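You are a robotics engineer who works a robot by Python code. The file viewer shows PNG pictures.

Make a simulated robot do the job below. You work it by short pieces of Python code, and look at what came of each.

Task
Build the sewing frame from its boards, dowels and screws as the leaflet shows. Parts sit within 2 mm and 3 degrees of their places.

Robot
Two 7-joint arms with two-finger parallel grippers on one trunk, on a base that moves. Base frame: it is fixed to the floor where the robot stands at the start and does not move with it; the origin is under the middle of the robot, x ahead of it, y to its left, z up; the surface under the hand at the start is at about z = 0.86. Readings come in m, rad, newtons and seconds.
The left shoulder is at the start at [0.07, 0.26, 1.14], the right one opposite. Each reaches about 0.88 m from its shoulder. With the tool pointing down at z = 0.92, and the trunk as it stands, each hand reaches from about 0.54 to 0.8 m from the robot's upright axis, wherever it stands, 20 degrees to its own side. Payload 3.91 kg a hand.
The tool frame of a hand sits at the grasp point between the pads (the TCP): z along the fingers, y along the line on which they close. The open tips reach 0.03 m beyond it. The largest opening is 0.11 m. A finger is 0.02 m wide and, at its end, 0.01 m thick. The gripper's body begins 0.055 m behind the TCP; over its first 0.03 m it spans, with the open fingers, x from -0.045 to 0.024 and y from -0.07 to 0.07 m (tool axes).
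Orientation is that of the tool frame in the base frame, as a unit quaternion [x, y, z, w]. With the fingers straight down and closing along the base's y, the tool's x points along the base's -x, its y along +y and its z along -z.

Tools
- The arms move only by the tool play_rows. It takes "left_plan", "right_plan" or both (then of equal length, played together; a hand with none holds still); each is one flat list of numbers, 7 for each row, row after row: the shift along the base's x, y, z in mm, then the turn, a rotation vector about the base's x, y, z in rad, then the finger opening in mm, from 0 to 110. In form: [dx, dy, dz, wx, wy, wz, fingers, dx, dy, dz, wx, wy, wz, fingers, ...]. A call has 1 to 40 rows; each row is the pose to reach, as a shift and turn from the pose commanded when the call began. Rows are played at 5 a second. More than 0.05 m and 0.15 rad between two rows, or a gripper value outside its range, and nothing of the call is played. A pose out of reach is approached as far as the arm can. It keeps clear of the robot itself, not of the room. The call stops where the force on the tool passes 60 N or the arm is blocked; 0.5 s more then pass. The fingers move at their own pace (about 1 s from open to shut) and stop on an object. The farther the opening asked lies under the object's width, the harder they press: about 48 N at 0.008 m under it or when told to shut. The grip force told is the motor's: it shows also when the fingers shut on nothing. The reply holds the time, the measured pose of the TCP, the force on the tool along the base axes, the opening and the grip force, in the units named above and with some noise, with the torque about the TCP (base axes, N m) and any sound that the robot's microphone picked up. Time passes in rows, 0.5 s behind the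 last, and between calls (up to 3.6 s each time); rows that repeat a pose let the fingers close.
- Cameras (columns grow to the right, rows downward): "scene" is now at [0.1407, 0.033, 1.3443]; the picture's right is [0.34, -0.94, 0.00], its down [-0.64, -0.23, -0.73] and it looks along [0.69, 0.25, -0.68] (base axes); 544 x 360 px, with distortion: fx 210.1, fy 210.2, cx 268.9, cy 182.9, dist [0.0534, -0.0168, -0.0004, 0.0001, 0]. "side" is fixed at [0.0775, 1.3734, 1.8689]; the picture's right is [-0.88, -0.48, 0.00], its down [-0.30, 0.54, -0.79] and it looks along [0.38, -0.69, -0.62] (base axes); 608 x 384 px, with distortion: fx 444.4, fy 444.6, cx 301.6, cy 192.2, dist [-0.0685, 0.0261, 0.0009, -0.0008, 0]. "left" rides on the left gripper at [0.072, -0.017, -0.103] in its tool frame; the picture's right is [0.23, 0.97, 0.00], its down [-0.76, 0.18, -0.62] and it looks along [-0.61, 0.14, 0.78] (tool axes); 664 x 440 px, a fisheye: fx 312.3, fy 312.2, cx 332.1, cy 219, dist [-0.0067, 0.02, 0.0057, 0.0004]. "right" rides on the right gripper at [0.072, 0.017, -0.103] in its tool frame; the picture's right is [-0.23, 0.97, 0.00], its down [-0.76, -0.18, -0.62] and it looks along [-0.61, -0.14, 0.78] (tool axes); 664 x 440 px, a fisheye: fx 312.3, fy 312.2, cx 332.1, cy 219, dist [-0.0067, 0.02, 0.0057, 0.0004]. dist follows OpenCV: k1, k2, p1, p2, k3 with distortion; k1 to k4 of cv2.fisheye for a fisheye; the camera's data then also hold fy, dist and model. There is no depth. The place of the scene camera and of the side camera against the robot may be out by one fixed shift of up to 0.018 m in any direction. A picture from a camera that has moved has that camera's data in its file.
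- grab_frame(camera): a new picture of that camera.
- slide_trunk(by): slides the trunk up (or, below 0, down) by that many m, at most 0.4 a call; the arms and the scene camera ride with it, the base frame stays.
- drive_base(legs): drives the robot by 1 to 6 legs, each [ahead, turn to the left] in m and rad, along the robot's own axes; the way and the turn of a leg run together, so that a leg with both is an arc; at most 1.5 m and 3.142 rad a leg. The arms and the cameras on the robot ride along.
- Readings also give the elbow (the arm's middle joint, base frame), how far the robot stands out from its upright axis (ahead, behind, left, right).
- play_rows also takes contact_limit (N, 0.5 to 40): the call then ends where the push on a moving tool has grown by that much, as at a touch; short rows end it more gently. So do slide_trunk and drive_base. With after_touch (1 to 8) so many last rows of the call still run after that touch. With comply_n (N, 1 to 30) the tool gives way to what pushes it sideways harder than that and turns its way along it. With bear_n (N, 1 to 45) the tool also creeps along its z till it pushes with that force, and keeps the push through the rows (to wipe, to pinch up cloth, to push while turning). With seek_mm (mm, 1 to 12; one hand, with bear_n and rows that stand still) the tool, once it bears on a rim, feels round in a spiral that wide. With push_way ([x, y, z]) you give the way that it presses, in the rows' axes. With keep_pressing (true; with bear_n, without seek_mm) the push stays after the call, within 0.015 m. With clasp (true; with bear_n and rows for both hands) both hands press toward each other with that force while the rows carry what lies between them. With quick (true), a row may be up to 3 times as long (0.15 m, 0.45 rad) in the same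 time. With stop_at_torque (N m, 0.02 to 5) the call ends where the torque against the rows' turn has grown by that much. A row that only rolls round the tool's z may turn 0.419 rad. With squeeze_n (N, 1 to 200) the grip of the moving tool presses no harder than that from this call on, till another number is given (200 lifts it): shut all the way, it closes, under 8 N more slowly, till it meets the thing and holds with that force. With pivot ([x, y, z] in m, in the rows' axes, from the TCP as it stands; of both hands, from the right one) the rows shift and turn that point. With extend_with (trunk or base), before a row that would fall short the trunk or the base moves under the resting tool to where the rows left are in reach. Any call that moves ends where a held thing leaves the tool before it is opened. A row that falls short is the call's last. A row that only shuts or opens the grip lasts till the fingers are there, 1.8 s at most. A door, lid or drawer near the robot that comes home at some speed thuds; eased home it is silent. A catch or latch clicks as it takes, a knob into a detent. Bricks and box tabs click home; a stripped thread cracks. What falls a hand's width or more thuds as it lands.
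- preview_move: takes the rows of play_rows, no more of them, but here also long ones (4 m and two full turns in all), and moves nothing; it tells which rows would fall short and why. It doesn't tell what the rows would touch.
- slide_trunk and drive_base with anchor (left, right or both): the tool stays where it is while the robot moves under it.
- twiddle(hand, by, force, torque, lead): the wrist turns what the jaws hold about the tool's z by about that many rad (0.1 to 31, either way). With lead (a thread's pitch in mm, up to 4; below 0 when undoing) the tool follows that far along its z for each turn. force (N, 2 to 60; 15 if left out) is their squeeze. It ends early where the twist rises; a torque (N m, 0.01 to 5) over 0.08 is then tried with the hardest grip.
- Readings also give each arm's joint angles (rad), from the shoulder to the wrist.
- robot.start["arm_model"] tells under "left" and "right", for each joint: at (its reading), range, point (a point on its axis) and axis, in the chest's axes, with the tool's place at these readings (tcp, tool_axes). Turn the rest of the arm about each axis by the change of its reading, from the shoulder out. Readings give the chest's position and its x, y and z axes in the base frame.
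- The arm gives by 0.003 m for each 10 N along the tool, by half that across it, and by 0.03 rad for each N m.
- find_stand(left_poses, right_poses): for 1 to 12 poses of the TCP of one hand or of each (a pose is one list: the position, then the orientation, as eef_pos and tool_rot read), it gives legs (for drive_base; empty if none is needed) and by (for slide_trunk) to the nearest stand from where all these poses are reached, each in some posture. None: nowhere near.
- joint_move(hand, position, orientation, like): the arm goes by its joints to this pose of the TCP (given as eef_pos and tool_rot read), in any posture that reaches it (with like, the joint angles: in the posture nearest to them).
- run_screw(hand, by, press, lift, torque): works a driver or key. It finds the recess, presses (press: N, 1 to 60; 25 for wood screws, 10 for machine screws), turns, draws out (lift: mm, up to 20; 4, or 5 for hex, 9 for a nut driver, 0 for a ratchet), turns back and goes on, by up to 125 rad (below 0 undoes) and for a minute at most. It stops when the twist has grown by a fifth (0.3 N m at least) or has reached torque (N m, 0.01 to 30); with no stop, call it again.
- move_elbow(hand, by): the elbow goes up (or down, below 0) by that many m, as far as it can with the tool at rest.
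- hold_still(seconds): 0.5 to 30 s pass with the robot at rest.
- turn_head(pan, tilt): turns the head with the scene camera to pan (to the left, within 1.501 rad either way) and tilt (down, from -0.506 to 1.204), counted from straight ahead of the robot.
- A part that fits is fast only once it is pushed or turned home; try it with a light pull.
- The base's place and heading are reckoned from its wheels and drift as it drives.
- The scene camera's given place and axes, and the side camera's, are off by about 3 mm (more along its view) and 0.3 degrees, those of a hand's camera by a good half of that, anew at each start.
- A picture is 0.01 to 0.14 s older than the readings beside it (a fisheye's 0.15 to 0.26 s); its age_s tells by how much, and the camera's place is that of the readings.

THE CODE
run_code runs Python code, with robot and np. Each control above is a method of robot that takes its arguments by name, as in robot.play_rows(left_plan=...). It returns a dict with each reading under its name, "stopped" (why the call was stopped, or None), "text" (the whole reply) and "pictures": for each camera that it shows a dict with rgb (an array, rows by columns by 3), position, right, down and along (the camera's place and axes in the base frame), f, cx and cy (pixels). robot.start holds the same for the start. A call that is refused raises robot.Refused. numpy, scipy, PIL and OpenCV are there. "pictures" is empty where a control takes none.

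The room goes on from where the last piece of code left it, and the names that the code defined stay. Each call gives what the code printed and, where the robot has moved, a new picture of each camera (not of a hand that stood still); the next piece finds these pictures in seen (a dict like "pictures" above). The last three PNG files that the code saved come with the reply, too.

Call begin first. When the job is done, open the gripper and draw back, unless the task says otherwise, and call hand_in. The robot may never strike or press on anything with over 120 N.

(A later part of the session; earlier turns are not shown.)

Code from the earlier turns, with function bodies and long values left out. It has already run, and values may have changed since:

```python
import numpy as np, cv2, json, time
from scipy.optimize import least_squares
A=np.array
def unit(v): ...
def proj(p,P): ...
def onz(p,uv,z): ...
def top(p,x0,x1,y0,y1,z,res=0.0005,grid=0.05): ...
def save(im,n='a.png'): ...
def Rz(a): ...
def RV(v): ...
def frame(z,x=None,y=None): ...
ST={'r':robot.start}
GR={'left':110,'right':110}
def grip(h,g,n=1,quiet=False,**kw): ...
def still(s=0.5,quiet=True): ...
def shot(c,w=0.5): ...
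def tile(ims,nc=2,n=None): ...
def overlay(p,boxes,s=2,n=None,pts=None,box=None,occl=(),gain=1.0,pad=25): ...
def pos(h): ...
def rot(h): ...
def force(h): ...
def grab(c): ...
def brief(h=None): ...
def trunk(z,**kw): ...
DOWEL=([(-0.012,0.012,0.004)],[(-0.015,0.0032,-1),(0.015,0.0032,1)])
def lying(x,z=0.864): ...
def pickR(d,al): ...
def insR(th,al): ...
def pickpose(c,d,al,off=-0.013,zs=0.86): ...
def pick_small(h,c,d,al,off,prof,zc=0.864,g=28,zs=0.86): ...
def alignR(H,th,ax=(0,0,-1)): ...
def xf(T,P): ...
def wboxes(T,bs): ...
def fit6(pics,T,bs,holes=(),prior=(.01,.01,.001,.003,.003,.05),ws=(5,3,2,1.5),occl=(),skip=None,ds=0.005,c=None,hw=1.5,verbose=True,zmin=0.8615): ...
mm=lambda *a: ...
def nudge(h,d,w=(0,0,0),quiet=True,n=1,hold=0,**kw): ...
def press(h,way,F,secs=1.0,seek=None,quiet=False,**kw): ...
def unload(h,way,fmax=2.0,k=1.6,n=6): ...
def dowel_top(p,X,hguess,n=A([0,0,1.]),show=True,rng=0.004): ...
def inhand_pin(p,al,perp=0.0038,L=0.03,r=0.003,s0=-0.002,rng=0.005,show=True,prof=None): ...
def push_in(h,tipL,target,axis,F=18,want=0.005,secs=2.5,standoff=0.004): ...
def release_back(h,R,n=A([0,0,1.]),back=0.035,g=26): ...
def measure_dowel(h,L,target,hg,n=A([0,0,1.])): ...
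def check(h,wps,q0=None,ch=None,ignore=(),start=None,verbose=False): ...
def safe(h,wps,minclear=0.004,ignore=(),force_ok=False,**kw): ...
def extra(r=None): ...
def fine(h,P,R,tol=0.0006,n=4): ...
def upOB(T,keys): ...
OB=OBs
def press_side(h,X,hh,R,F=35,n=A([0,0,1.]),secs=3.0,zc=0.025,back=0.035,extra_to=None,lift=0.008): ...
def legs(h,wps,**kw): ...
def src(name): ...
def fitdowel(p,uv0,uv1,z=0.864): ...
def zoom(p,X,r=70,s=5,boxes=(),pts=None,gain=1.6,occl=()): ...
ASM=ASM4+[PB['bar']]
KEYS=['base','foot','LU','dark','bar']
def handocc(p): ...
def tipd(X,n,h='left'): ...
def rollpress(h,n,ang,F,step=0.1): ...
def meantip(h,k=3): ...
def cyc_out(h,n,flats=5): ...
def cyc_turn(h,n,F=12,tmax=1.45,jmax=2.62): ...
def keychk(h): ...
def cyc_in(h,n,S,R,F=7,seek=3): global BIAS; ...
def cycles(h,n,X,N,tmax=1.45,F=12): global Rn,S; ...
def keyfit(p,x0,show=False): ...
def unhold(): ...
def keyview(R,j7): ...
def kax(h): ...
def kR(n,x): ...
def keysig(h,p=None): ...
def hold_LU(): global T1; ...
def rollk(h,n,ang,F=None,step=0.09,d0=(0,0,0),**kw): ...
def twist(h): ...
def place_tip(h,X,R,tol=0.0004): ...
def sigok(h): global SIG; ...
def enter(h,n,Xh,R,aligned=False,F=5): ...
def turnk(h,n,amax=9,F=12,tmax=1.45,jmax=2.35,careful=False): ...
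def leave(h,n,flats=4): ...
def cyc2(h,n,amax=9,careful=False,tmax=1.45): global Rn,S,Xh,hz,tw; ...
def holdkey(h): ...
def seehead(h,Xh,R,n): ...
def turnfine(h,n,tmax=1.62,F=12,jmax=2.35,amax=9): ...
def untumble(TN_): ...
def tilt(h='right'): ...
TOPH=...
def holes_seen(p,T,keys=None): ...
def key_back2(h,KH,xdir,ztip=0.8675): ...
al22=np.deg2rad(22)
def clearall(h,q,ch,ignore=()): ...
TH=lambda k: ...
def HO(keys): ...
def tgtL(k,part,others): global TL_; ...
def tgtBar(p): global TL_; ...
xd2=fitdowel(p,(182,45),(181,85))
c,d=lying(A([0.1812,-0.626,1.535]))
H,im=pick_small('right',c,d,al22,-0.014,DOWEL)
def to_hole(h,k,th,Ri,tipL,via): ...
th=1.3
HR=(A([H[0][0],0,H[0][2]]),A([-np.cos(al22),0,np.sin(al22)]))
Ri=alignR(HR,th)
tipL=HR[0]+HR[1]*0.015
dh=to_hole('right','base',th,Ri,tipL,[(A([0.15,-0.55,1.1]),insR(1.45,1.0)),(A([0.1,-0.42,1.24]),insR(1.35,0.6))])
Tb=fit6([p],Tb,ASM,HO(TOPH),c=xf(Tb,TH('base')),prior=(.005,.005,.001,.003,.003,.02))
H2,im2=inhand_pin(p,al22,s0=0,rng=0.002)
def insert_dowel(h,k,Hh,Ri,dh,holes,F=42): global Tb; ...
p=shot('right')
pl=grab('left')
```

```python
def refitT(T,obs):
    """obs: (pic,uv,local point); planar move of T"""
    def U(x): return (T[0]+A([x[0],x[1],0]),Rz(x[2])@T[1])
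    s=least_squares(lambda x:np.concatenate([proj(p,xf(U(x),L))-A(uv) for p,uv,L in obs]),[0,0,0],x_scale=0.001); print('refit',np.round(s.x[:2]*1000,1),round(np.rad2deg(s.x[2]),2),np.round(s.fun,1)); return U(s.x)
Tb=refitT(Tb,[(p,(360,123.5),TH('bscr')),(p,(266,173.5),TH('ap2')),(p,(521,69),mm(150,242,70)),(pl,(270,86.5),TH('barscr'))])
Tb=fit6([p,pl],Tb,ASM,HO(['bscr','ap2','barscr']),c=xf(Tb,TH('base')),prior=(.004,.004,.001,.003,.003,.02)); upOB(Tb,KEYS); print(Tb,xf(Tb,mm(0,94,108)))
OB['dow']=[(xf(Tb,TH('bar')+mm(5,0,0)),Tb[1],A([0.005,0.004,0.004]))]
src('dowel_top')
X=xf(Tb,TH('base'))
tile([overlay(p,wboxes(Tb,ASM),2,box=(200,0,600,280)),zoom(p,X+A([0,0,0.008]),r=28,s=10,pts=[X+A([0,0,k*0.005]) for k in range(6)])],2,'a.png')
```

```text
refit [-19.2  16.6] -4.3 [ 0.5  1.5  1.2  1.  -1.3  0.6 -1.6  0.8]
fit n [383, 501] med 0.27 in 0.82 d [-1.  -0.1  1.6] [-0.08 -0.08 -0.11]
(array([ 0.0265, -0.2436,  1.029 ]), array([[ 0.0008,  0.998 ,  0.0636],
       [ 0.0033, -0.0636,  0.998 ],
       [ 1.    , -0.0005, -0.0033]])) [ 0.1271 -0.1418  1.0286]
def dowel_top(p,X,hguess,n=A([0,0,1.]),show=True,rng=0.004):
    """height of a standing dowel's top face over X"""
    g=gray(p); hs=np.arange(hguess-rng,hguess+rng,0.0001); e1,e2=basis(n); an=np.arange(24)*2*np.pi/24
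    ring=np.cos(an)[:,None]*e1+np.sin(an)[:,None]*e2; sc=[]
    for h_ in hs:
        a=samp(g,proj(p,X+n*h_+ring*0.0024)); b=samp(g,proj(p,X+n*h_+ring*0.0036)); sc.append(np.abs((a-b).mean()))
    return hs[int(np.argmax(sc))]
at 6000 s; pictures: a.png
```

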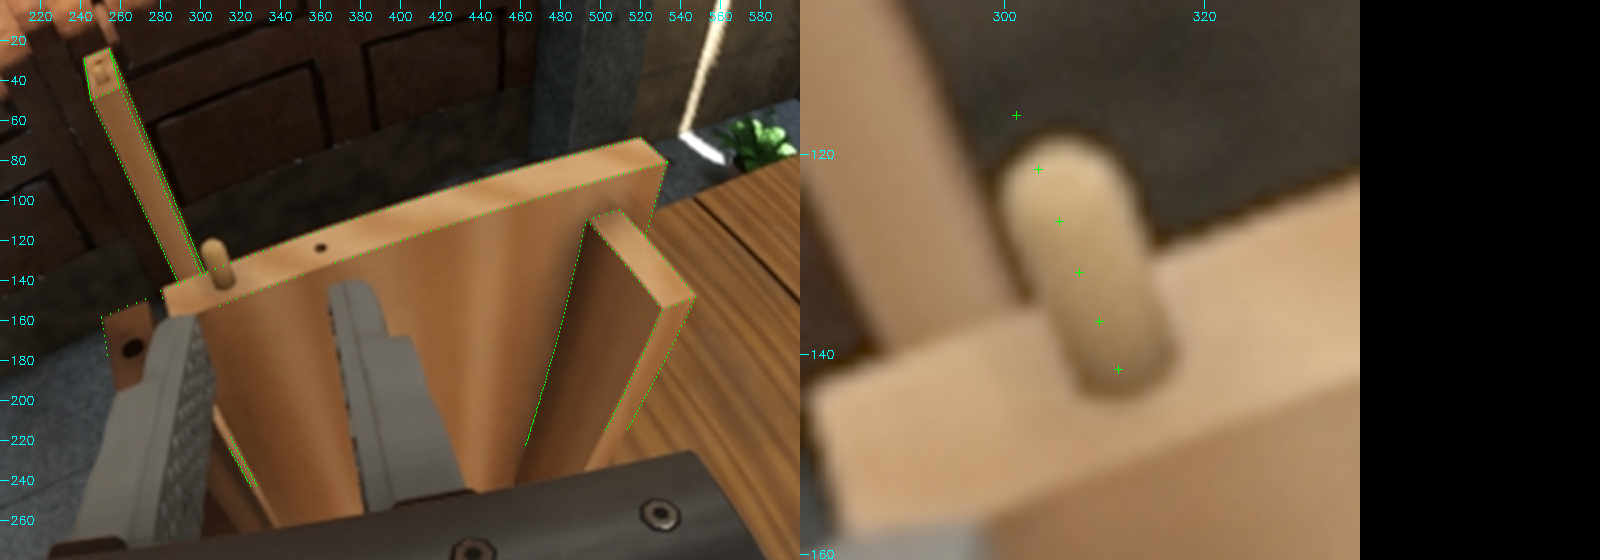

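```python
def press_side2(h,X,R,F=42,secs=4.0,zc=0.025,top=0.034):
    n=A([0,0,1.]); dh=unit(R[:,2]*A([1,1,0])); P=X+dh*0.003+n*top-R@A([-0.01,0,zc])
    P0=pos(h); safe(h,[(A([P0[0],P0[1],max(P0[2],P[2])]),R)],quiet=True,step=0.015); grip(h,0,1,quiet=True)
    safe(h,[(P,R)],quiet=True,step=0.012); fine(h,P,R,tol=0.0008,n=3)
    r=nudge(h,-n*(top-0.007),n=18,contact_limit=3); still(0.5); hgt=lambda:(pos(h)+rot(h)@A([-0.01,0,zc])-X)@n; h0=hgt()
    if h0<0.008: nudge(h,n*0.02,n=3); raise Exception('no dowel met')
    for Fi in (min(F,30),F):
        press(h,-n,Fi,secs=secs/2,quiet=True); still(0.5); f=force(h)
        print('  %.0f N: %.1f'%(Fi,hgt()*1000),np.round(f,1))
        if np.linalg.norm(f[:2])>8: break
    print('touch at %.1f, pressed to %.1f'%(h0*1000,hgt()*1000),ST['r']['stopped']); extra()
    unload(h,-n,3); nudge(h,n*0.008,n=2); nudge(h,-dh*0.047,n=4); grip(h,30,2,quiet=True)
def fT(k,holes):
    def f(p):
        global Tb
        Tb=fit6([p],Tb,ASM,HO(holes),c=xf(Tb,TH(k)),prior=(.004,.004,.001,.003,.003,.01)); return xf(Tb,TH(k))
    return f
def dowel_pic(h,k,holes,hg=0.011):
    p=shot(h); X=fT(k,holes)(p); hh=dowel_top(p,X,hg); print('height %.1f'%(hh*1000))
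    return zoom(p,X+A([0,0,0.008]),r=28,s=10,pts=[X+A([0,0,j*0.005]) for j in range(7)])
press_side2('right',xf(Tb,TH('base')),Ri)
save(dowel_pic('right','base',['bscr','ap2']),'a.png')
```

```text
30 N: 12.3 [-0.4  3.8 29.2]
  42 N: 7.1 [ 1.6  6.4 41.4]
touch at 16.9, pressed to 7.1 None
fit n [378] med 0.16 in 0.97 d [-0.8 -1.8 -1. ] [0.03 0.08 2.01]
height 10.6
at 6024 s; pictures: scene, right, side, a.png
```

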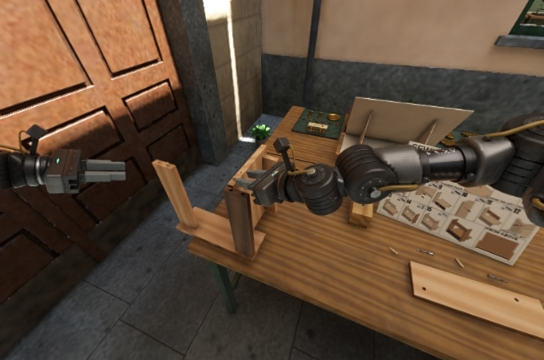

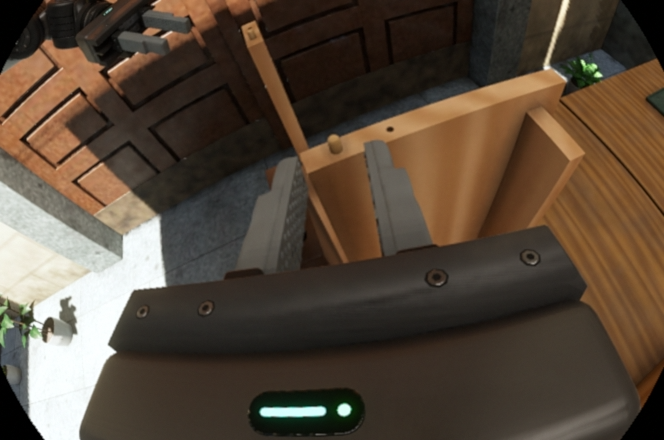

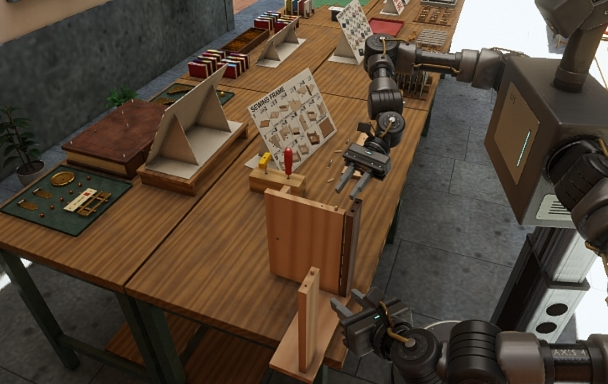

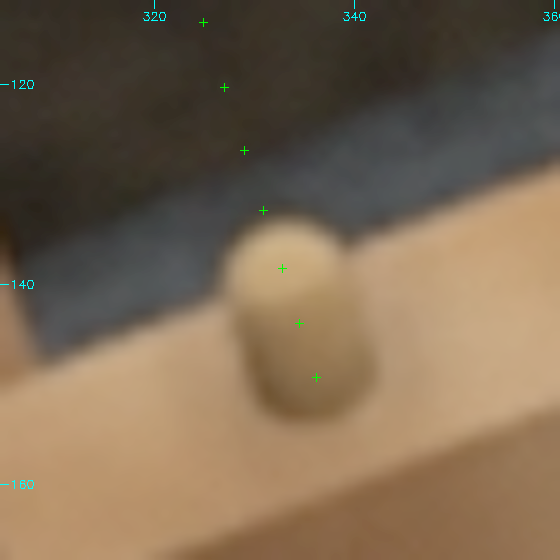

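```python
upOB(Tb,KEYS)
def setdow(keys): OB['dow']=[(xf(Tb,TH(k)+mm(5,0,0)),Tb[1],A([0.005,0.004,0.004])) for k in keys]
setdow(['bar','base'])
c,d=lying(xd2); P,R=pickpose(c,d,al22,-0.014); GR['right']=28
w=[(A([0.1,-0.42,1.25]),insR(1.35,0.6)),(A([0.17,-0.6,1.12]),insR(1.2,1.1)),(P+A([0,0,0.12]),R),(P+A([0,0,0.05])-d*0.008,R)]
print(check('right',w+[(P,R)],ignore=('table',))); legs('right',w); brief('right')
H,im=pick_small('right',c,d,al22,-0.014,DOWEL); extra()
p=shot('right'); save(top(p,0.22,0.34,-0.95,-0.72,0.864,res=0.0004,grid=0.02),'b.png')
HR=(A([H[0][0],0,H[0][2]]),A([-np.cos(al22),0,np.sin(al22)])); Ri=alignR(HR,th); tipL=HR[0]+HR[1]*0.015
dh=to_hole('right','ap2',th,Ri,tipL,[(P+A([-0.03,0,0.15]),R),(A([0.15,-0.55,1.12]),insR(1.3,1.0)),(A([0.08,-0.42,1.24]),insR(1.3,0.6))])
p=shot('right'); Tb=fit6([p],Tb,ASM,HO(['ap1','ap2','bscr']),c=xf(Tb,TH('ap2')),prior=(.005,.005,.001,.003,.003,.02)); upOB(Tb,KEYS)
holes_seen(p,Tb,['ap1','ap2','bscr'])
H2,im2=inhand_pin(p,al22,s0=0,rng=0.002); print(H,H2)
tile([overlay(p,wboxes(Tb,ASM),2,box=(150,0,550,280),pts=[xf(Tb,TH('ap2'))]),im2],2,'a.png')
```

```text
{'clear': 0.082, 'part': 'body', 'what': 'dark', 'err': 0.2422, 'elbow': 1.291, 'q': array([ 1.45,  0.33, -2.56,  2.21, -1.46, -1.27, -2.99]), 'tight': [(3, 0.01), (4, 0.06), (5, 0.01), (7, 0.01)]}
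Traceback (most recent call last):
  File "code433", line 6, in <module>
    print(check('right',w+[(P,R)],ignore=('table',))); legs('right',w); brief('right')
                                                       ~~~~^^^^^^^^^^^
  File "code164", line 2, in legs
    for w in wps: r=safe(h,[w],quiet=True,**kw)
                    ~~~~^^^^^^^^^^^^^^^^^^^^^^^
Exception: right hand would fall short: row 1 (row 1: joint 3, 7 at its end (1 is at the shoulder); short by 0.085 m and 1.466 rad; another posture of the arm reaches the last pose; with extend_with the robot looks for a place from which the rows are in reach)
at 6028 s; pictures: scene, right, side
```

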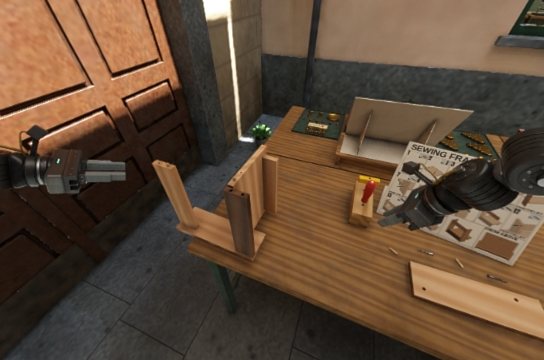

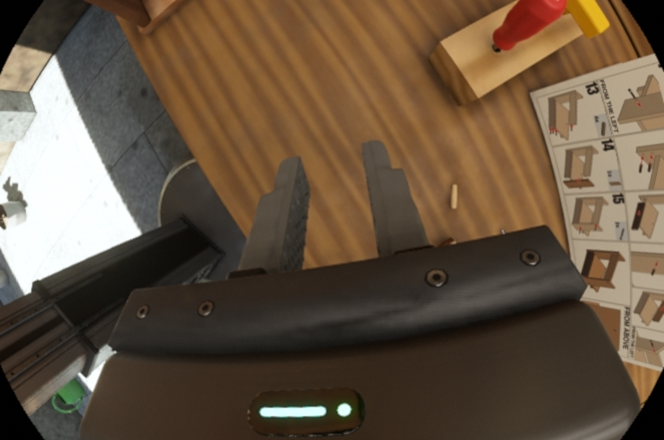

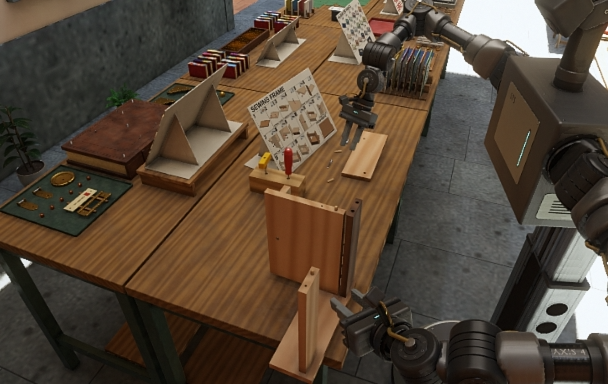

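```python
brief('right')
def midroll(th,al,sg=1):
    R=insR(th,al); return RV(R[:,2]*sg*np.pi/2)@R
w=[(A([0.19,-0.64,1.1]),midroll(1.1,1.15)),(P+A([0,0,0.12]),R),(P+A([0,0,0.05])-d*0.008,R)]
print(check('right',w+[(P,R)],ignore=('table',))); legs('right',w); brief('right')
H,im=pick_small('right',c,d,al22,-0.014,DOWEL); extra()
nudge('right',[0,-0.04,0.05],n=3)
p=shot('right'); save(top(p,0.22,0.34,-0.95,-0.72,0.864,res=0.0004,grid=0.02),'b.png')
HR=(A([H[0][0],0,H[0][2]]),A([-np.cos(al22),0,np.sin(al22)])); Ri=alignR(HR,th); tipL=HR[0]+HR[1]*0.015
VIA=[(A([0.19,-0.64,1.1]),midroll(1.1,1.15)),(A([0.15,-0.55,1.14]),insR(1.3,1.0)),(A([0.08,-0.42,1.24]),insR(1.3,0.6))]
dh=to_hole('right','ap2',th,Ri,tipL,VIA)
p=shot('right'); Tb=fit6([p],Tb,ASM,HO(['ap1','ap2','bscr']),c=xf(Tb,TH('ap2')),prior=(.005,.005,.001,.003,.003,.02)); upOB(Tb,KEYS)
holes_seen(p,Tb,['ap1','ap2','bscr'])
H2,im2=inhand_pin(p,al22,s0=0,rng=0.002); print(H,H2)
tile([overlay(p,wboxes(Tb,ASM),2,box=(150,0,550,280),pts=[xf(Tb,TH('ap2'))]),im2],2,'a.png')
```

```text
right p [ 0.1718 -0.5975  1.1195] z [ 0.164  0.421 -0.892] x [0.324 0.831 0.452] gap 0.028 0.2 F [-0.8  0.1 -0.1] T [ 0.05 -0.04 -0.02] j [ 1.9   0.91 -2.09  2.06 -0.79 -0.04 -1.36]
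{'clear': 0.056, 'part': 'body', 'what': 'RU', 'err': 0.0, 'elbow': 1.28, 'q': array([ 1.3 ,  0.89, -1.98,  1.42, -0.56, -0.01,  1.36]), 'tight': []}
right p [ 0.2484 -0.7117  0.943 ] z [ 0.193  0.321 -0.927] x [-0.477 -0.795 -0.375] gap 0.028 0.0 F [-0.2  0.8  0.3] T [ 0.    0.   -0.01] j [ 1.4   0.97 -1.93  1.55 -0.69 -0.02  1.39]
n [39] med 0.27 in 0.64
refit [ 0.2592 -0.6912  1.0211]
touch [ 0.2  0.5 -0.6] True [-0.1  1.1  0.5]
gap 0.0063 [0.1 0.  0.3]
{'clear': 0.105, 'part': 'body', 'what': 'dark', 'err': 0.0, 'elbow': 1.335, 'q': array([ 1.58,  0.36, -1.74,  2.23, -0.33, -0.83, -1.28]), 'tight': []}
right p [ 0.0219 -0.2845  1.2131] z [ 0.25   0.894 -0.372] x [0.098 0.359 0.928] gap 0.0063 48.0 F [ 0.7 -1.5 -0.2] T [ 0.02  0.02 -0.03] j [ 1.59  0.35 -1.77  2.23 -0.29 -0.83 -1.3 ]
fit n [446] med 0.14 in 0.95 d [-1.  -2.3 -0.1] [ 0.01  0.02 -0.  ]
  ap1 [15.6 11.6] dia 6.5 rms 0.82 [349. 159.]
  ap2 [16.9 48.3] dia 8.0 rms 0.16 [332. 121.]
  bscr [90.1 60.9] dia 4.0 rms 0.09 [420.  78.]
end at s=-0.6 y=0.3 score 68
(array([-0.0039, -0.0002,  0.0313]), array([-0.9275, -0.0005,  0.3738])) (array([-0.0048,  0.0003,  0.0319]), array([-0.9272,  0.    ,  0.3746]))
at 6057 s; pictures: scene, right, side, b.png, a.png
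```

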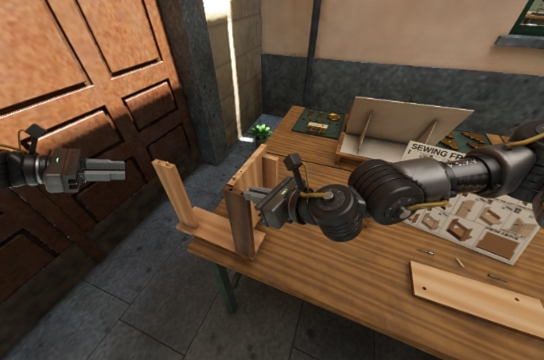

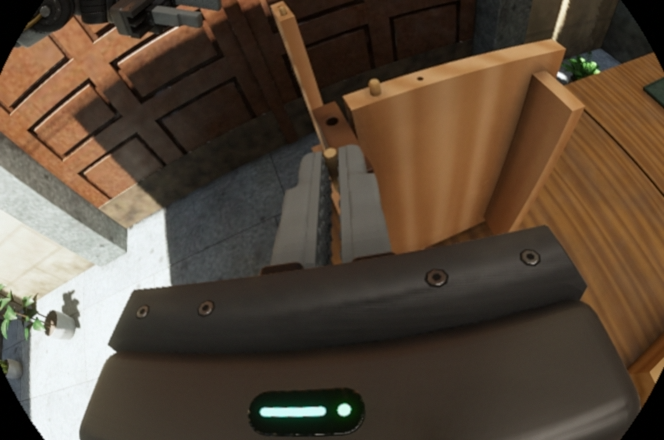

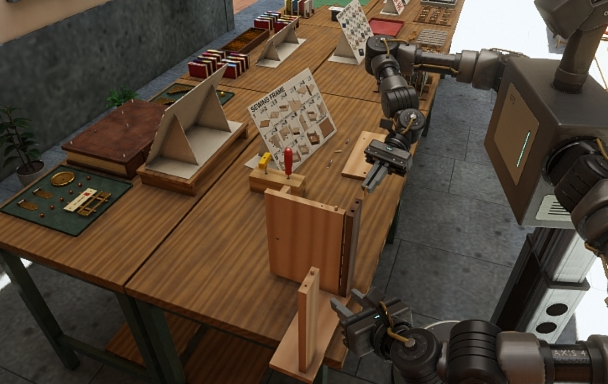

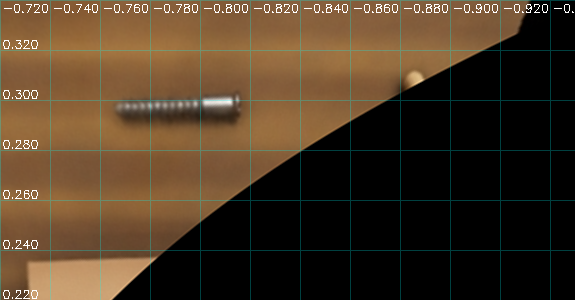

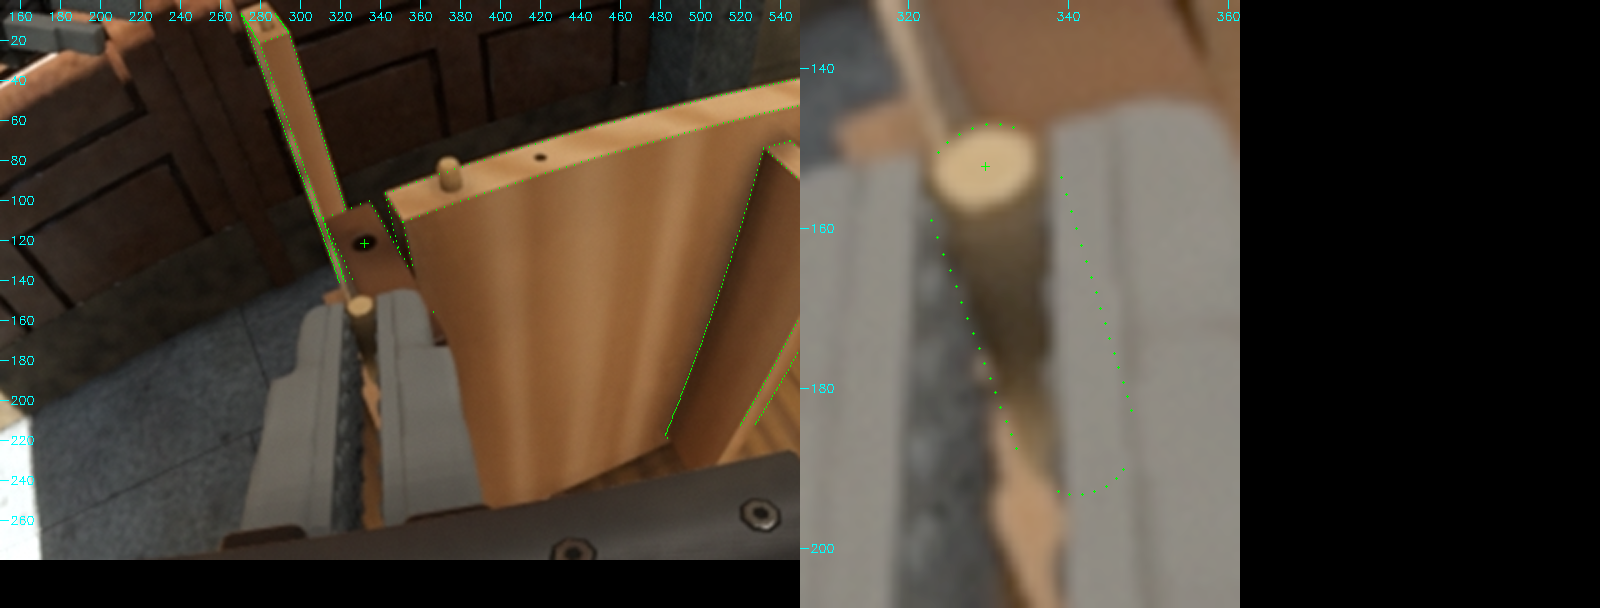

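```python
def start_dowel(h,k,Hh,Ri,holes):
    tipL=Hh[0]+Hh[1]*0.015; f=fT(k,holes)
    X=xf(Tb,TH(k)); Pi=X+A([0,0,0.006])-Ri@tipL
    safe(h,[(Pi,Ri)],quiet=True,step=0.015); fine(h,Pi,Ri)
    p,X,dep=push_in(h,tipL,f,(0,0,-1),F=18)
    im0=zoom(p,X+A([0,0,0.015]),r=35,s=8,pts=[X,xf((p['tp'],p['tR']),Hh[0]-Hh[1]*0.015)])
    H3,_=inhand_pin(p,al22,s0=-0.003,rng=0.005); slid=(H3[0]-Hh[0])@Hh[1]; print('slid %.1f'%(slid*1000))
    if dep+min(0,slid)<0.0035: save(im0,'a.png'); raise Exception('not in')
    release_back(h,Ri)
    tile([im0,dowel_pic(h,k,holes,0.022)],2,'a.png')
start_dowel('right','ap2',H2,Ri,['bscr'])
```

```text
fit n [298] med 0.19 in 0.95 d [-0.1  1.2  0.5] [-0.06  0.03  0.18]
  err [ 0.28  1.09 -1.88]
fit n [303] med 0.18 in 0.94 d [-0.   0.5  0.5] [ 0.01  0.05 -0.1 ]
  err [ 0.4   0.24 -0.05]
first touch [-0.  -0.  -2.7] [-0.1 -0.3 -1.3]
press moved [ -0.    0.8 -10.1] F [ 0.7  0.7 13.8] T [ 0.34 -0.15 -0.03] None
fit n [299] med 0.15 in 0.97 d [ 1.3 -0.2 -0.9] [-0.06  0.05  0.02]
after press [ -0.    1.9 -11.3] depth 11.3 [ 1.7  2.7 19.2]
end at s=-4.3 y=0.3 score 56
slid -3.7
fit n [486] med 0.16 in 0.93 d [-0.8 -0.3 -0.8] [ 0.1  -0.1   0.04]
height 23.8
at 6073 s; pictures: scene, right, side, a.png
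```

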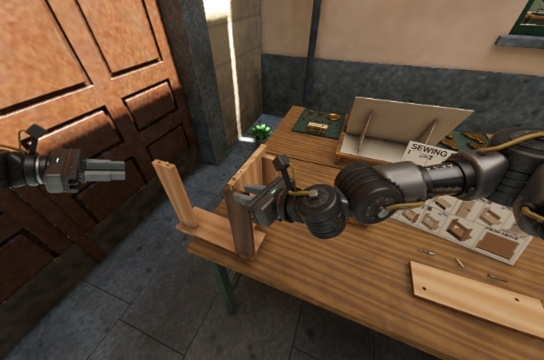

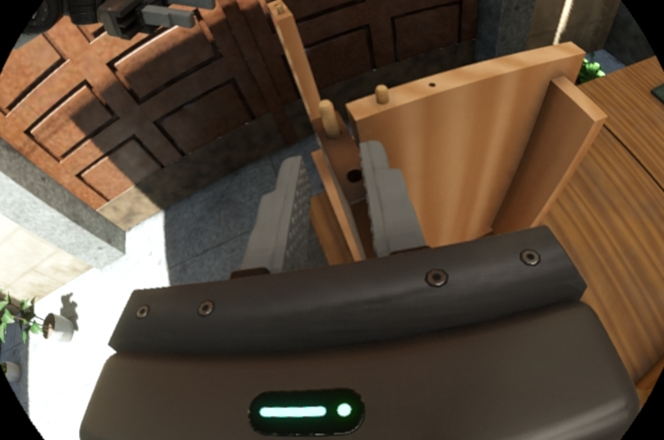

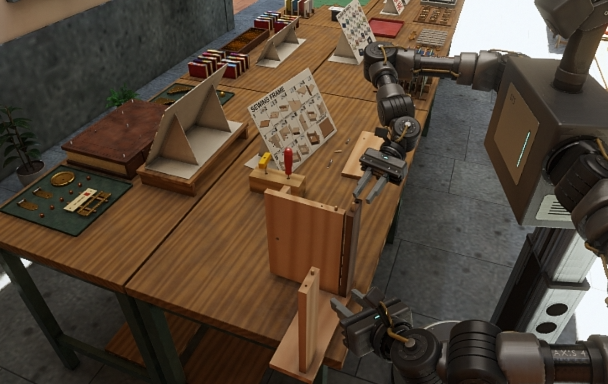

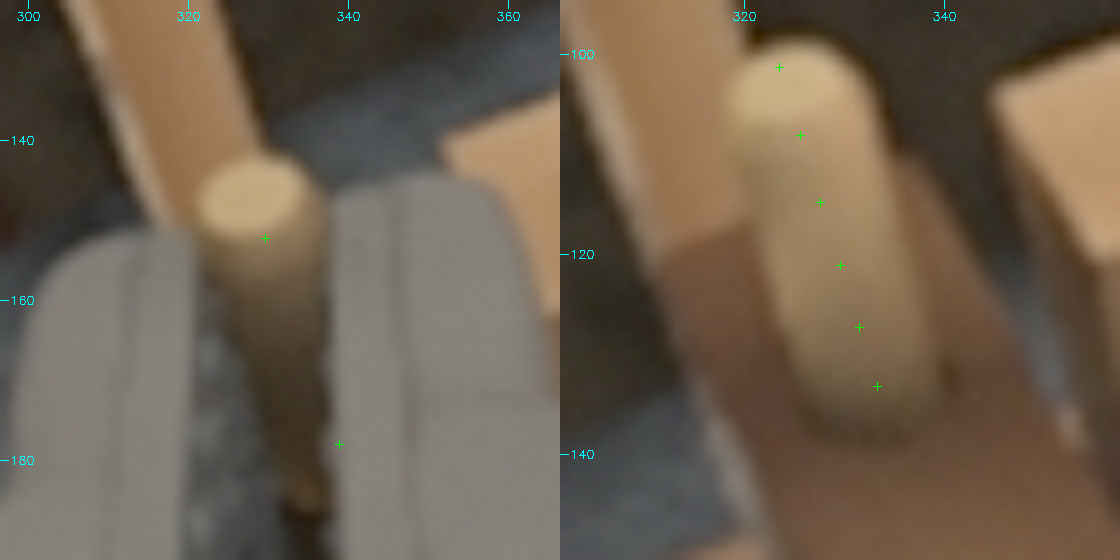

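```python
def press_side2(h,X,R,F=42,zc=0.025,top=0.034):
    n=A([0,0,1.]); dh=unit(R[:,2]*A([1,1,0])); P=X+dh*0.003+n*top-R@A([-0.01,0,zc])
    P0=pos(h); safe(h,[(A([P0[0],P0[1],max(P0[2],P[2])]),R)],quiet=True,step=0.015); grip(h,0,1,quiet=True)
    safe(h,[(P,R)],quiet=True,step=0.012); fine(h,P,R,tol=0.0008,n=3)
    r=nudge(h,-n*(top-0.007),n=18,contact_limit=3); still(0.5); hgt=lambda:(pos(h)+rot(h)@A([-0.01,0,zc])-X)@n; h0=hgt()
    if h0<0.008: nudge(h,n*0.02,n=3); raise Exception('no dowel met')
    for Fi in (20,29,36,F,F):
        press(h,-n,Fi,secs=1.4,quiet=True); still(0.5); f=force(h)
        print('  %.0f N: %.1f'%(Fi,hgt()*1000),np.round(f,1)); fl=f*A([1,1,0])
        if np.linalg.norm(fl)>9: break
        if np.linalg.norm(fl)>1.5: nudge(h,np.clip(fl*0.00025,-0.0012,0.0012))
    print('touch at %.1f, pressed to %.1f'%(h0*1000,hgt()*1000),ST['r']['stopped']); extra()
    for i in range(8):
        f=force(h)
        if f[2]<3: break
        nudge(h,n*min(0.004,f[2]*0.00025)+np.clip(f*A([1,1,0])*0.00025,-0.001,0.001),n=2); still(0.5)
    nudge(h,n*0.008,n=2); nudge(h,-dh*0.047,n=4); grip(h,30,2,quiet=True)
press_side2('right',xf(Tb,TH('ap2')),Ri,F=43)
save(dowel_pic('right','ap2',['bscr']),'a.png')
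```

```text
20 N: 20.8 [ 0.9  2.  18. ]
  29 N: 15.9 [ 1.1  3.4 27.3]
  36 N: 10.2 [ 0.9 10.4 34.8]
touch at 25.1, pressed to 10.2 None
fit n [484] med 0.17 in 0.95 d [-0.1  0.   0.6] [-0.   -0.02  0.4 ]
height 12.6
at 6099 s; pictures: scene, right, side, a.png
```

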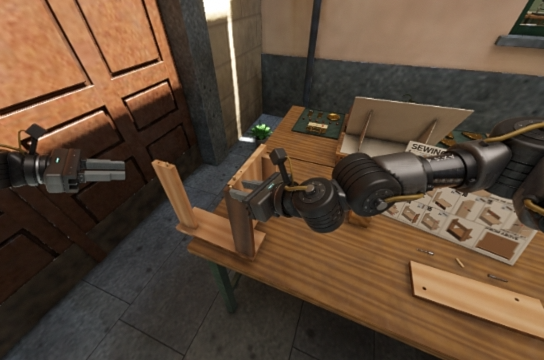

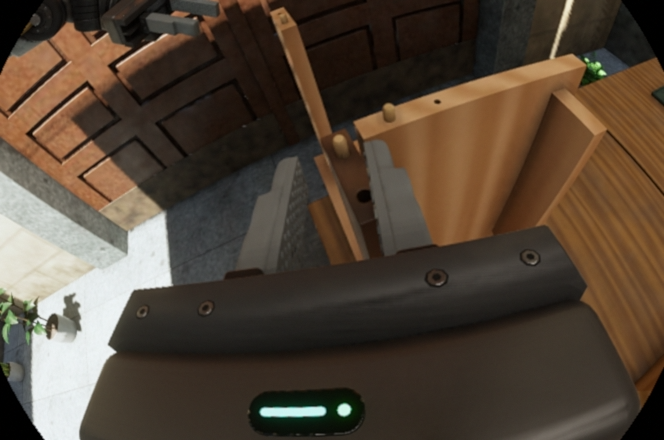

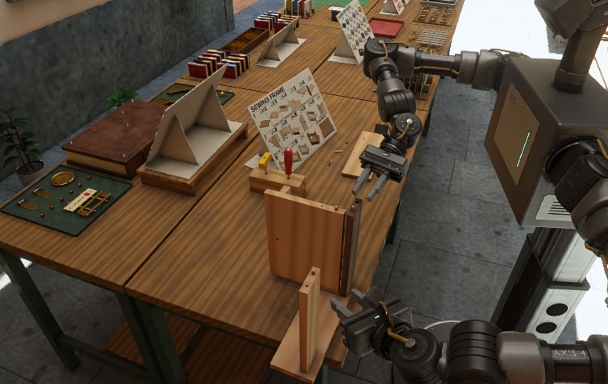

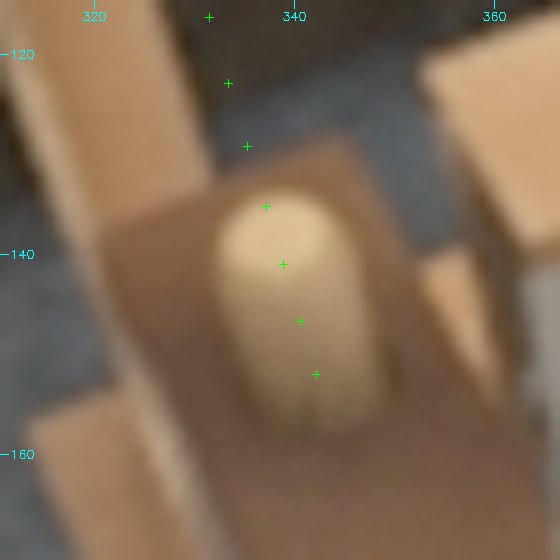

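```python
src('press_tip')
upOB(Tb,KEYS); setdow(['bar','base','ap2'])
c,d=lying(A([0.299,-0.887,0.0])); P,R=pickpose(c,d,al22,-0.014); GR['right']=28
w=VIA[::-1]+[(A([0.22,-0.78,1.06]),pickR(A([np.cos(0.7),np.sin(0.7),0]),al22)),(P+A([-0.02,0,0.09]),R)]
print(check('right',w+[(P,R)],ignore=('table',))); legs('right',w); brief('right')
p=shot('right'); save(top(p,0.25,0.35,-0.94,-0.84,0.864,res=0.000125,grid=0.01),'a.png')
```

```text
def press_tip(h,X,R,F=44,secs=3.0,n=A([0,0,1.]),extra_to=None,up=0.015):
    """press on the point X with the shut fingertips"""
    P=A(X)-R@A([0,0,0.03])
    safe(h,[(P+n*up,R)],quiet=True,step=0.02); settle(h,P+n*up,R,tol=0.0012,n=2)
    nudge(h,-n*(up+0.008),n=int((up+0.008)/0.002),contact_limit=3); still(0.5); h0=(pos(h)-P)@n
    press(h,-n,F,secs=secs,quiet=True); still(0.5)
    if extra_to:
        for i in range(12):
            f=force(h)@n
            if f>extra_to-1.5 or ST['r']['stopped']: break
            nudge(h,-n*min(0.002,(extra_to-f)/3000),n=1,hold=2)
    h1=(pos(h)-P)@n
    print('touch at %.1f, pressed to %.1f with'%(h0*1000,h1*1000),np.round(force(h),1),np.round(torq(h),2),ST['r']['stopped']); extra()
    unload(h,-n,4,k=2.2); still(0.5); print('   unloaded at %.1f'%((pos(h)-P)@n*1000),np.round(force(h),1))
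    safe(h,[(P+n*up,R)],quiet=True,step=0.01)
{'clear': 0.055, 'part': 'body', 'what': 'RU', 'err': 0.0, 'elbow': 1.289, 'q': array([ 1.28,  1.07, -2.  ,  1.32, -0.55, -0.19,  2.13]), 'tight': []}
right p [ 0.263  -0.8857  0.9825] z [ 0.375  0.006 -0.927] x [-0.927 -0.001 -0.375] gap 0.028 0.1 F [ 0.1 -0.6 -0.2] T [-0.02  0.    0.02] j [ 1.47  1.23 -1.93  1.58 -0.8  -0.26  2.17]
at 6112 s; pictures: scene, right, side, a.png
```

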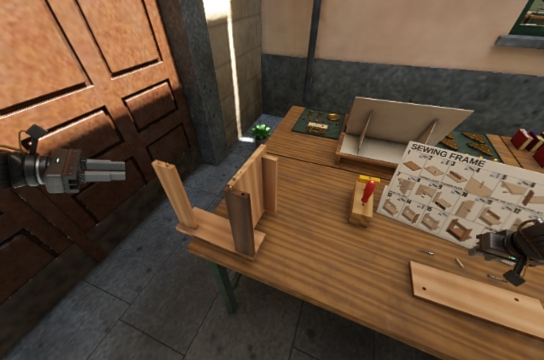

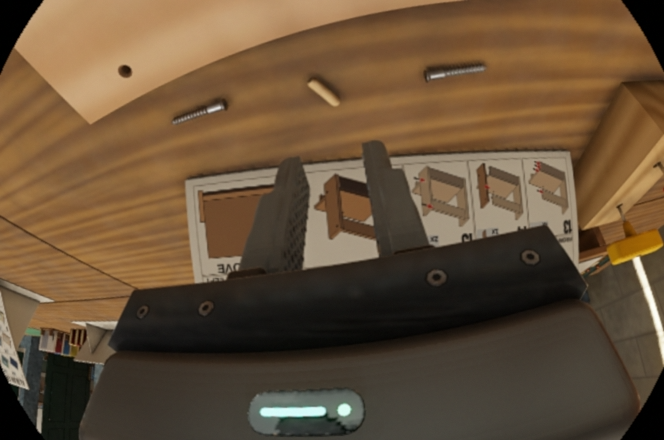

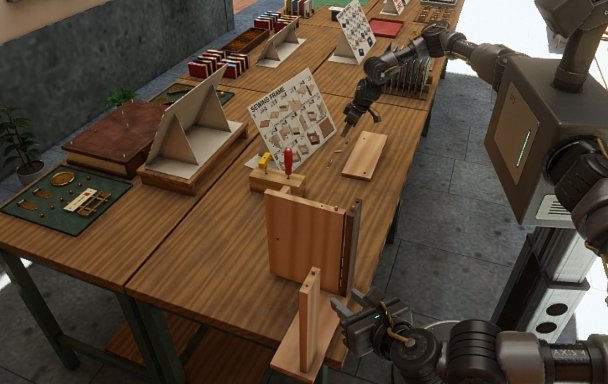

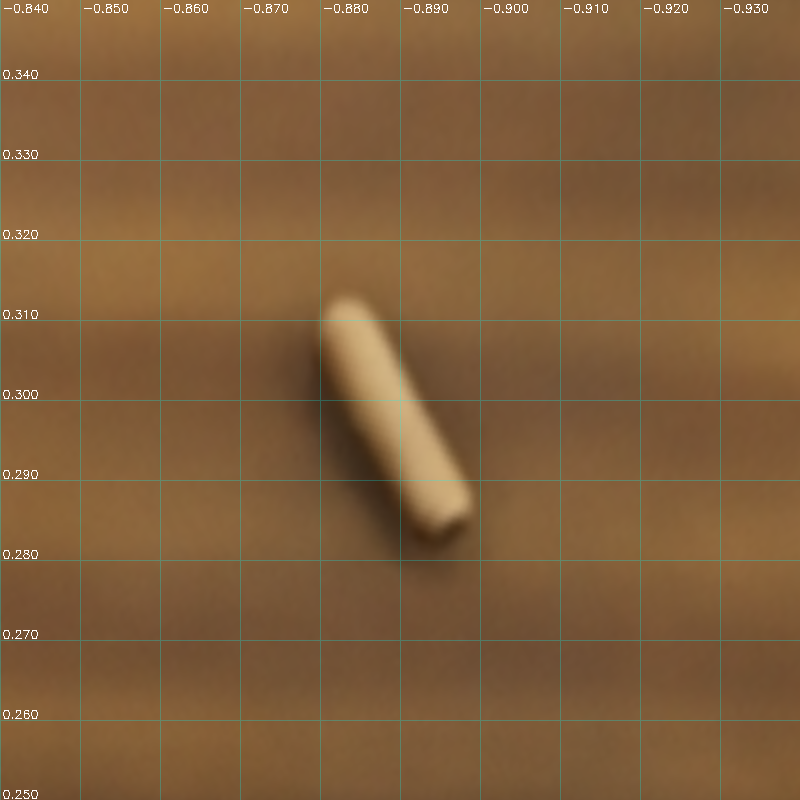

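```python
SCRA=(onz(p,(427,75),0.8638),onz(p,(485,67),0.8638)); SCRB=(onz(p,(225,105),0.8638),onz(p,(172,122),0.8638)); print(SCRA,SCRB)
c,d=lying(A([0.2972,-0.8893,0.44])); P,R=pickpose(c,d,al22,-0.014)
safe('right',[(P+A([0,0,0.05])-d*0.008,R)],quiet=True)
H,im=pick_small('right',c,d,al22,-0.014,DOWEL); extra()
HR=(A([H[0][0],0,H[0][2]]),A([-np.cos(al22),0,np.sin(al22)])); Ri=alignR(HR,th); tipL=HR[0]+HR[1]*0.015
dh=to_hole('right','ap1',th,Ri,tipL,[(A([0.22,-0.8,1.06]),pickR(A([np.cos(0.7),np.sin(0.7),0]),al22))]+VIA)
p=shot('right'); Tb=fit6([p],Tb,ASM,HO(['ap1','bscr']),c=xf(Tb,TH('ap1')),prior=(.005,.005,.001,.003,.003,.02)); upOB(Tb,KEYS)
holes_seen(p,Tb,['ap1','bscr'])
H2,im2=inhand_pin(p,al22,s0=0,rng=0.002); print(H,H2)
tile([overlay(p,wboxes(Tb,ASM),2,box=(150,0,550,280),pts=[xf(Tb,TH('ap1'))]),im2],2,'a.png')
```

```text
(array([ 0.2987, -0.8119,  0.8638]), array([ 0.2971, -0.7646,  0.8638])) (array([ 0.2848, -0.9628,  0.8638]), array([ 0.2832, -1.0116,  0.8638]))
n [45] med 0.32 in 0.69
refit [ 0.297  -0.8895  0.4874]
touch [-0.1 -2.  -0.5] True [ 0.8 -0.1  0. ]
gap 0.0062 [-0.1 -0.3  0.6]
{'clear': 0.112, 'part': 'body', 'what': 'leaflet', 'err': 0.0, 'elbow': 1.326, 'q': array([ 1.5 ,  0.46, -1.69,  2.31, -0.34, -0.85, -1.36]), 'tight': []}
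right p [ 0.0204 -0.3188  1.2167] z [ 0.25   0.894 -0.372] x [0.098 0.359 0.928] gap 0.0062 48.2 F [0.5 0.2 0.3] T [ 0.01 -0.   -0.01] j [ 1.52  0.46 -1.71  2.32 -0.32 -0.84 -1.36]
fit n [522] med 0.15 in 0.92 d [-1.4 -0.5  0.5] [ 0.06 -0.03 -0.06]
  ap1 [16.7 13.5] dia 8.0 rms 0.09 [333. 124.]
  bscr [90.1 61. ] dia 4.1 rms 0.14 [398.  60.]
end at s=0.1 y=0.3 score 73
(array([-0.0053,  0.0018,  0.032 ]), array([-0.9274,  0.003 ,  0.3741])) (array([-0.0054,  0.0003,  0.0321]), array([-0.9272,  0.    ,  0.3746]))
at 6136 s; pictures: scene, right, side, a.png
```

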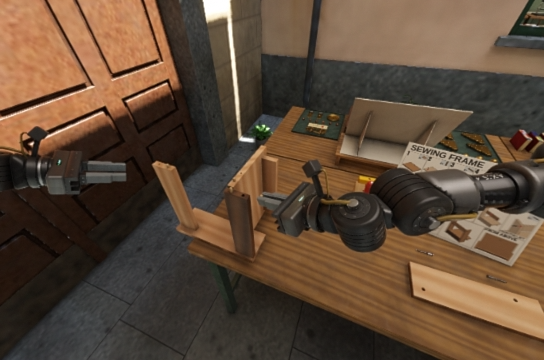

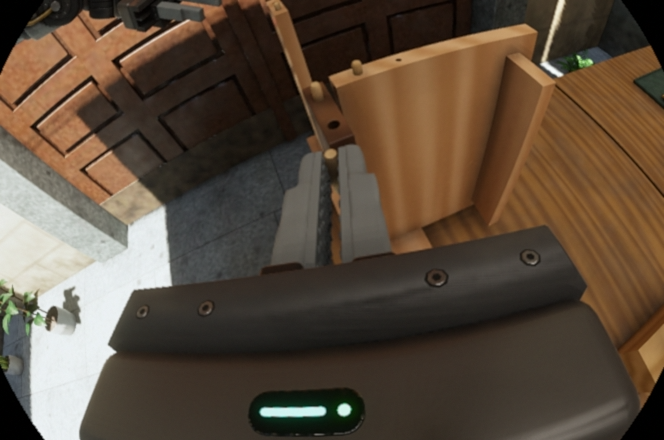

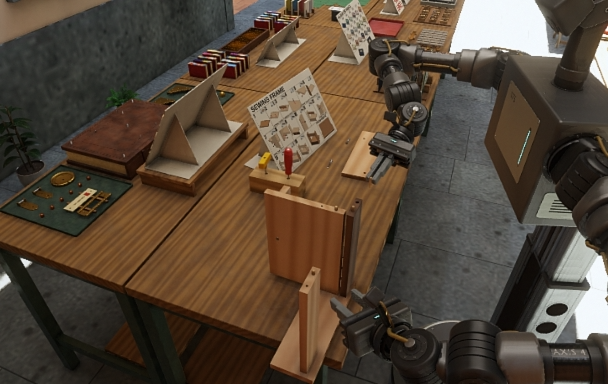

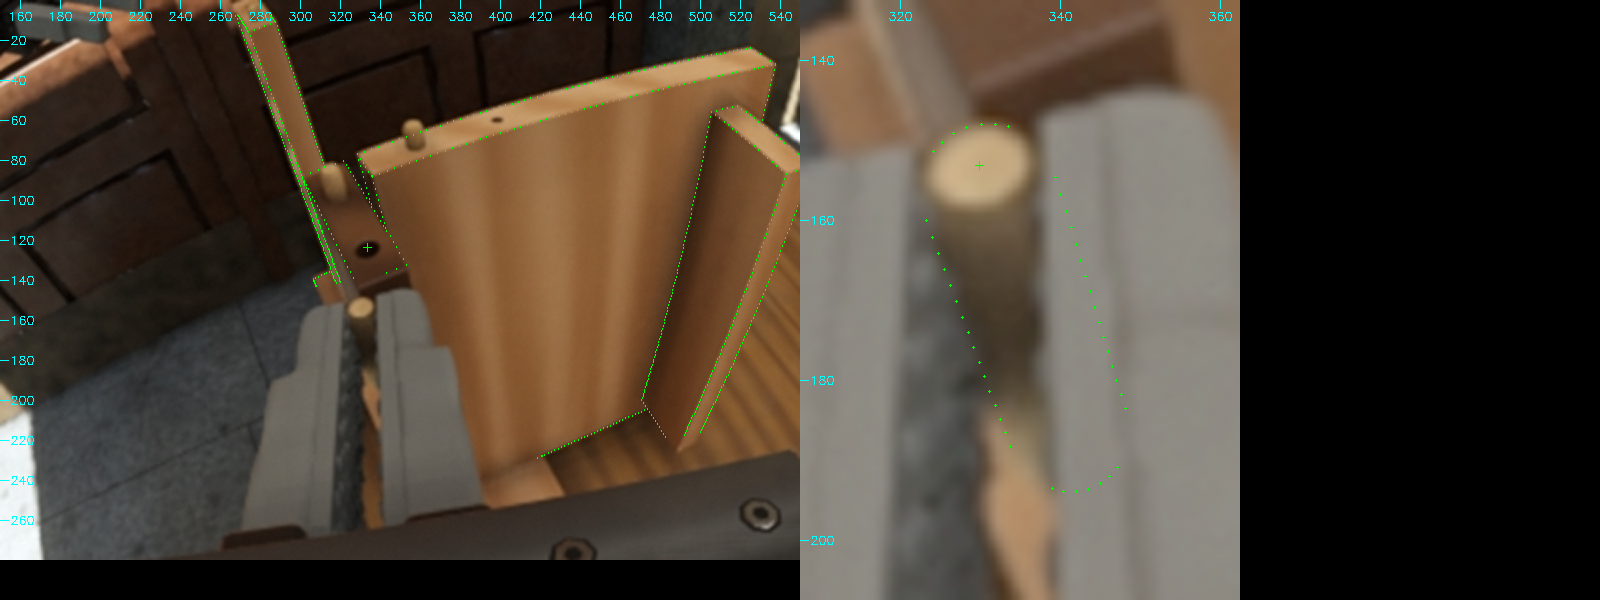

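```python
TOPH['ap1']=(16.8,14.0,0.004)
start_dowel('right','ap1',H2,Ri,['bscr'])
```

```text
fit n [354] med 0.17 in 0.93 d [ 1.1  0.7 -0.4] [ 0.01  0.06 -0.01]
  err [ 0.46  0.42 -2.95]
fit n [354] med 0.16 in 0.94 d [ 1.2 -0.3  0.5] [-0.05  0.03 -0.01]
  err [-0.22  0.22 -0.48]
first touch [-1.3  0.4 -3.7] [-0.3  0.9  1.4]
press moved [-1.9  0.2 -9.8] F [ 1.1  2.  12.9] T [ 0.3  -0.12 -0.06] None
fit n [355] med 0.15 in 0.96 d [-2.   0.3 -0.4] [-0.12 -0.04  0.11]
after press [ -0.    1.1 -12.1] depth 12.1 [ 1.3  2.2 17.7]
end at s=-3.7 y=0.4 score 70
slid -3.8
fit n [542] med 0.16 in 0.95 d [ 0.8 -1.7  0.2] [ 0.06 -0.02 -0.09]
height 23.4
at 6153 s; pictures: scene, right, side, a.png
```

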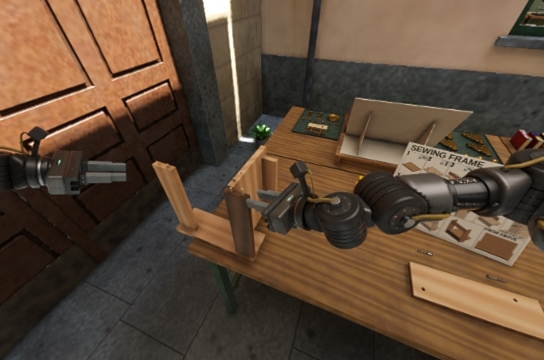

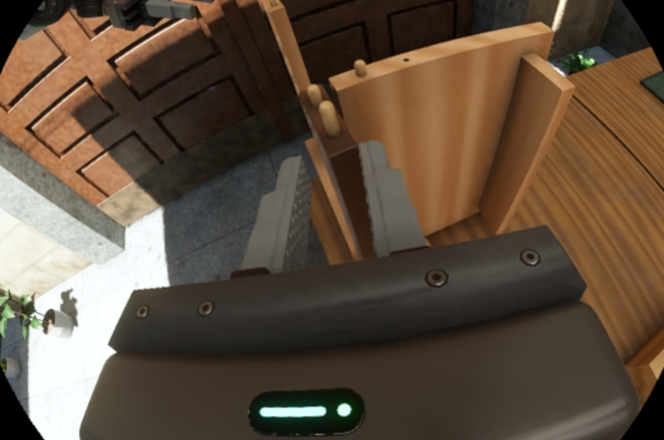

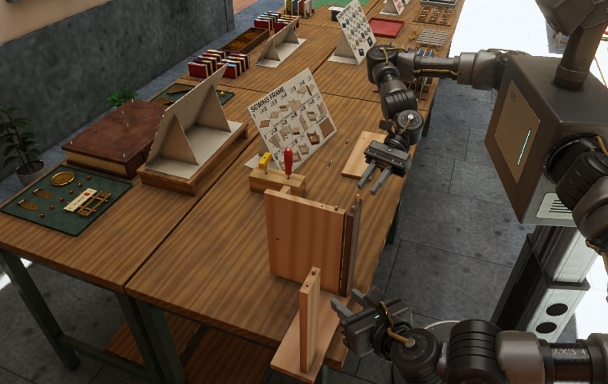

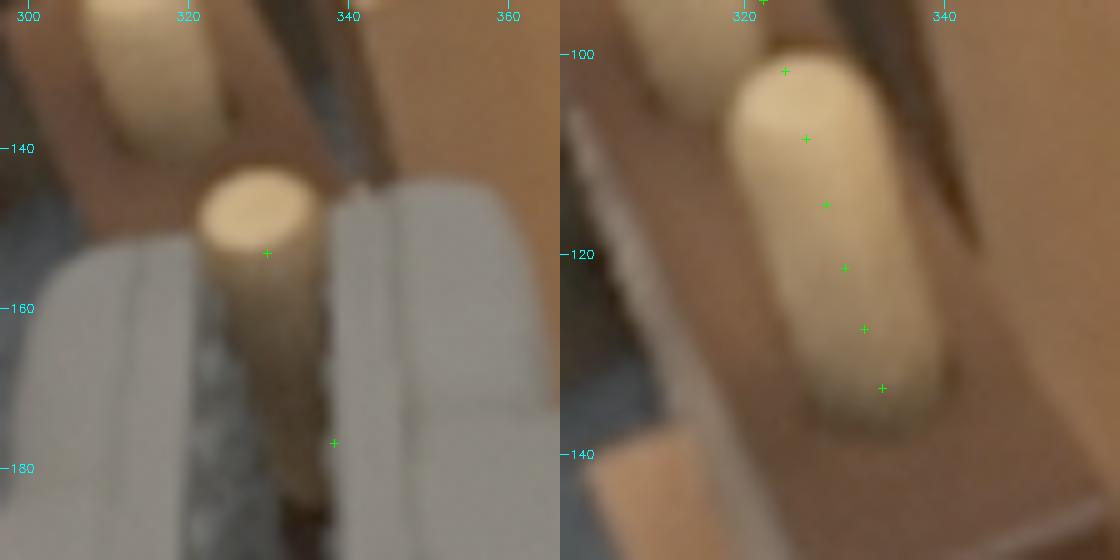

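```python
setdow(['bar','base','ap2']); OB['dow'].append((xf(Tb,TH('ap1')+mm(12,0,0)),Tb[1],A([0.012,0.004,0.004])))
nudge('right',A([0,0,0.04])-dh*0.02,n=3); trunk(1.41)
Rv=frame([0,0,-1],x=[np.cos(0.9),np.sin(0.9),0]); X=xf(Tb,TH('ap1'))
GR['right']=0
w=[(X+A([-0.02,-0.06,0.11]),insR(1.1,1.0)),(X+A([0,0,0.09])-Rv[:,0]*0.03,Rv)]
print(check('right',w)); legs('right',w); brief('right')
p=shot('right'); X=fT('ap1',['bscr'])(p)
save(overlay(p,wboxes(Tb,ASM),2,box=(150,0,550,280),pts=[X+A([0,0,0.023])]),'a.png')
```

```text
stand [-0.3995 -0.4939  0.2991  1.4139] None
{'clear': 0.121, 'part': 'body', 'what': 'dow', 'err': 0.0, 'elbow': 1.479, 'q': array([ 2.09, -0.28, -1.92,  1.37, -1.17,  0.58, -0.49]), 'tight': []}
right p [ 0.0269 -0.2594  1.2681] z [-0.003  0.003 -1.   ] x [0.624 0.782 0.   ] gap 0.0 35.9 F [-1.3 -0.6  1.2] T [-0.02  0.01 -0.01] j [ 2.07 -0.28 -1.89  1.36 -1.21  0.57 -0.5 ]
fit n [187] med 0.15 in 0.84 d [0.6 2.2 0.6] [0.08 0.05 0.04]
at 6159 s; pictures: scene, right, left, side, a.png
```

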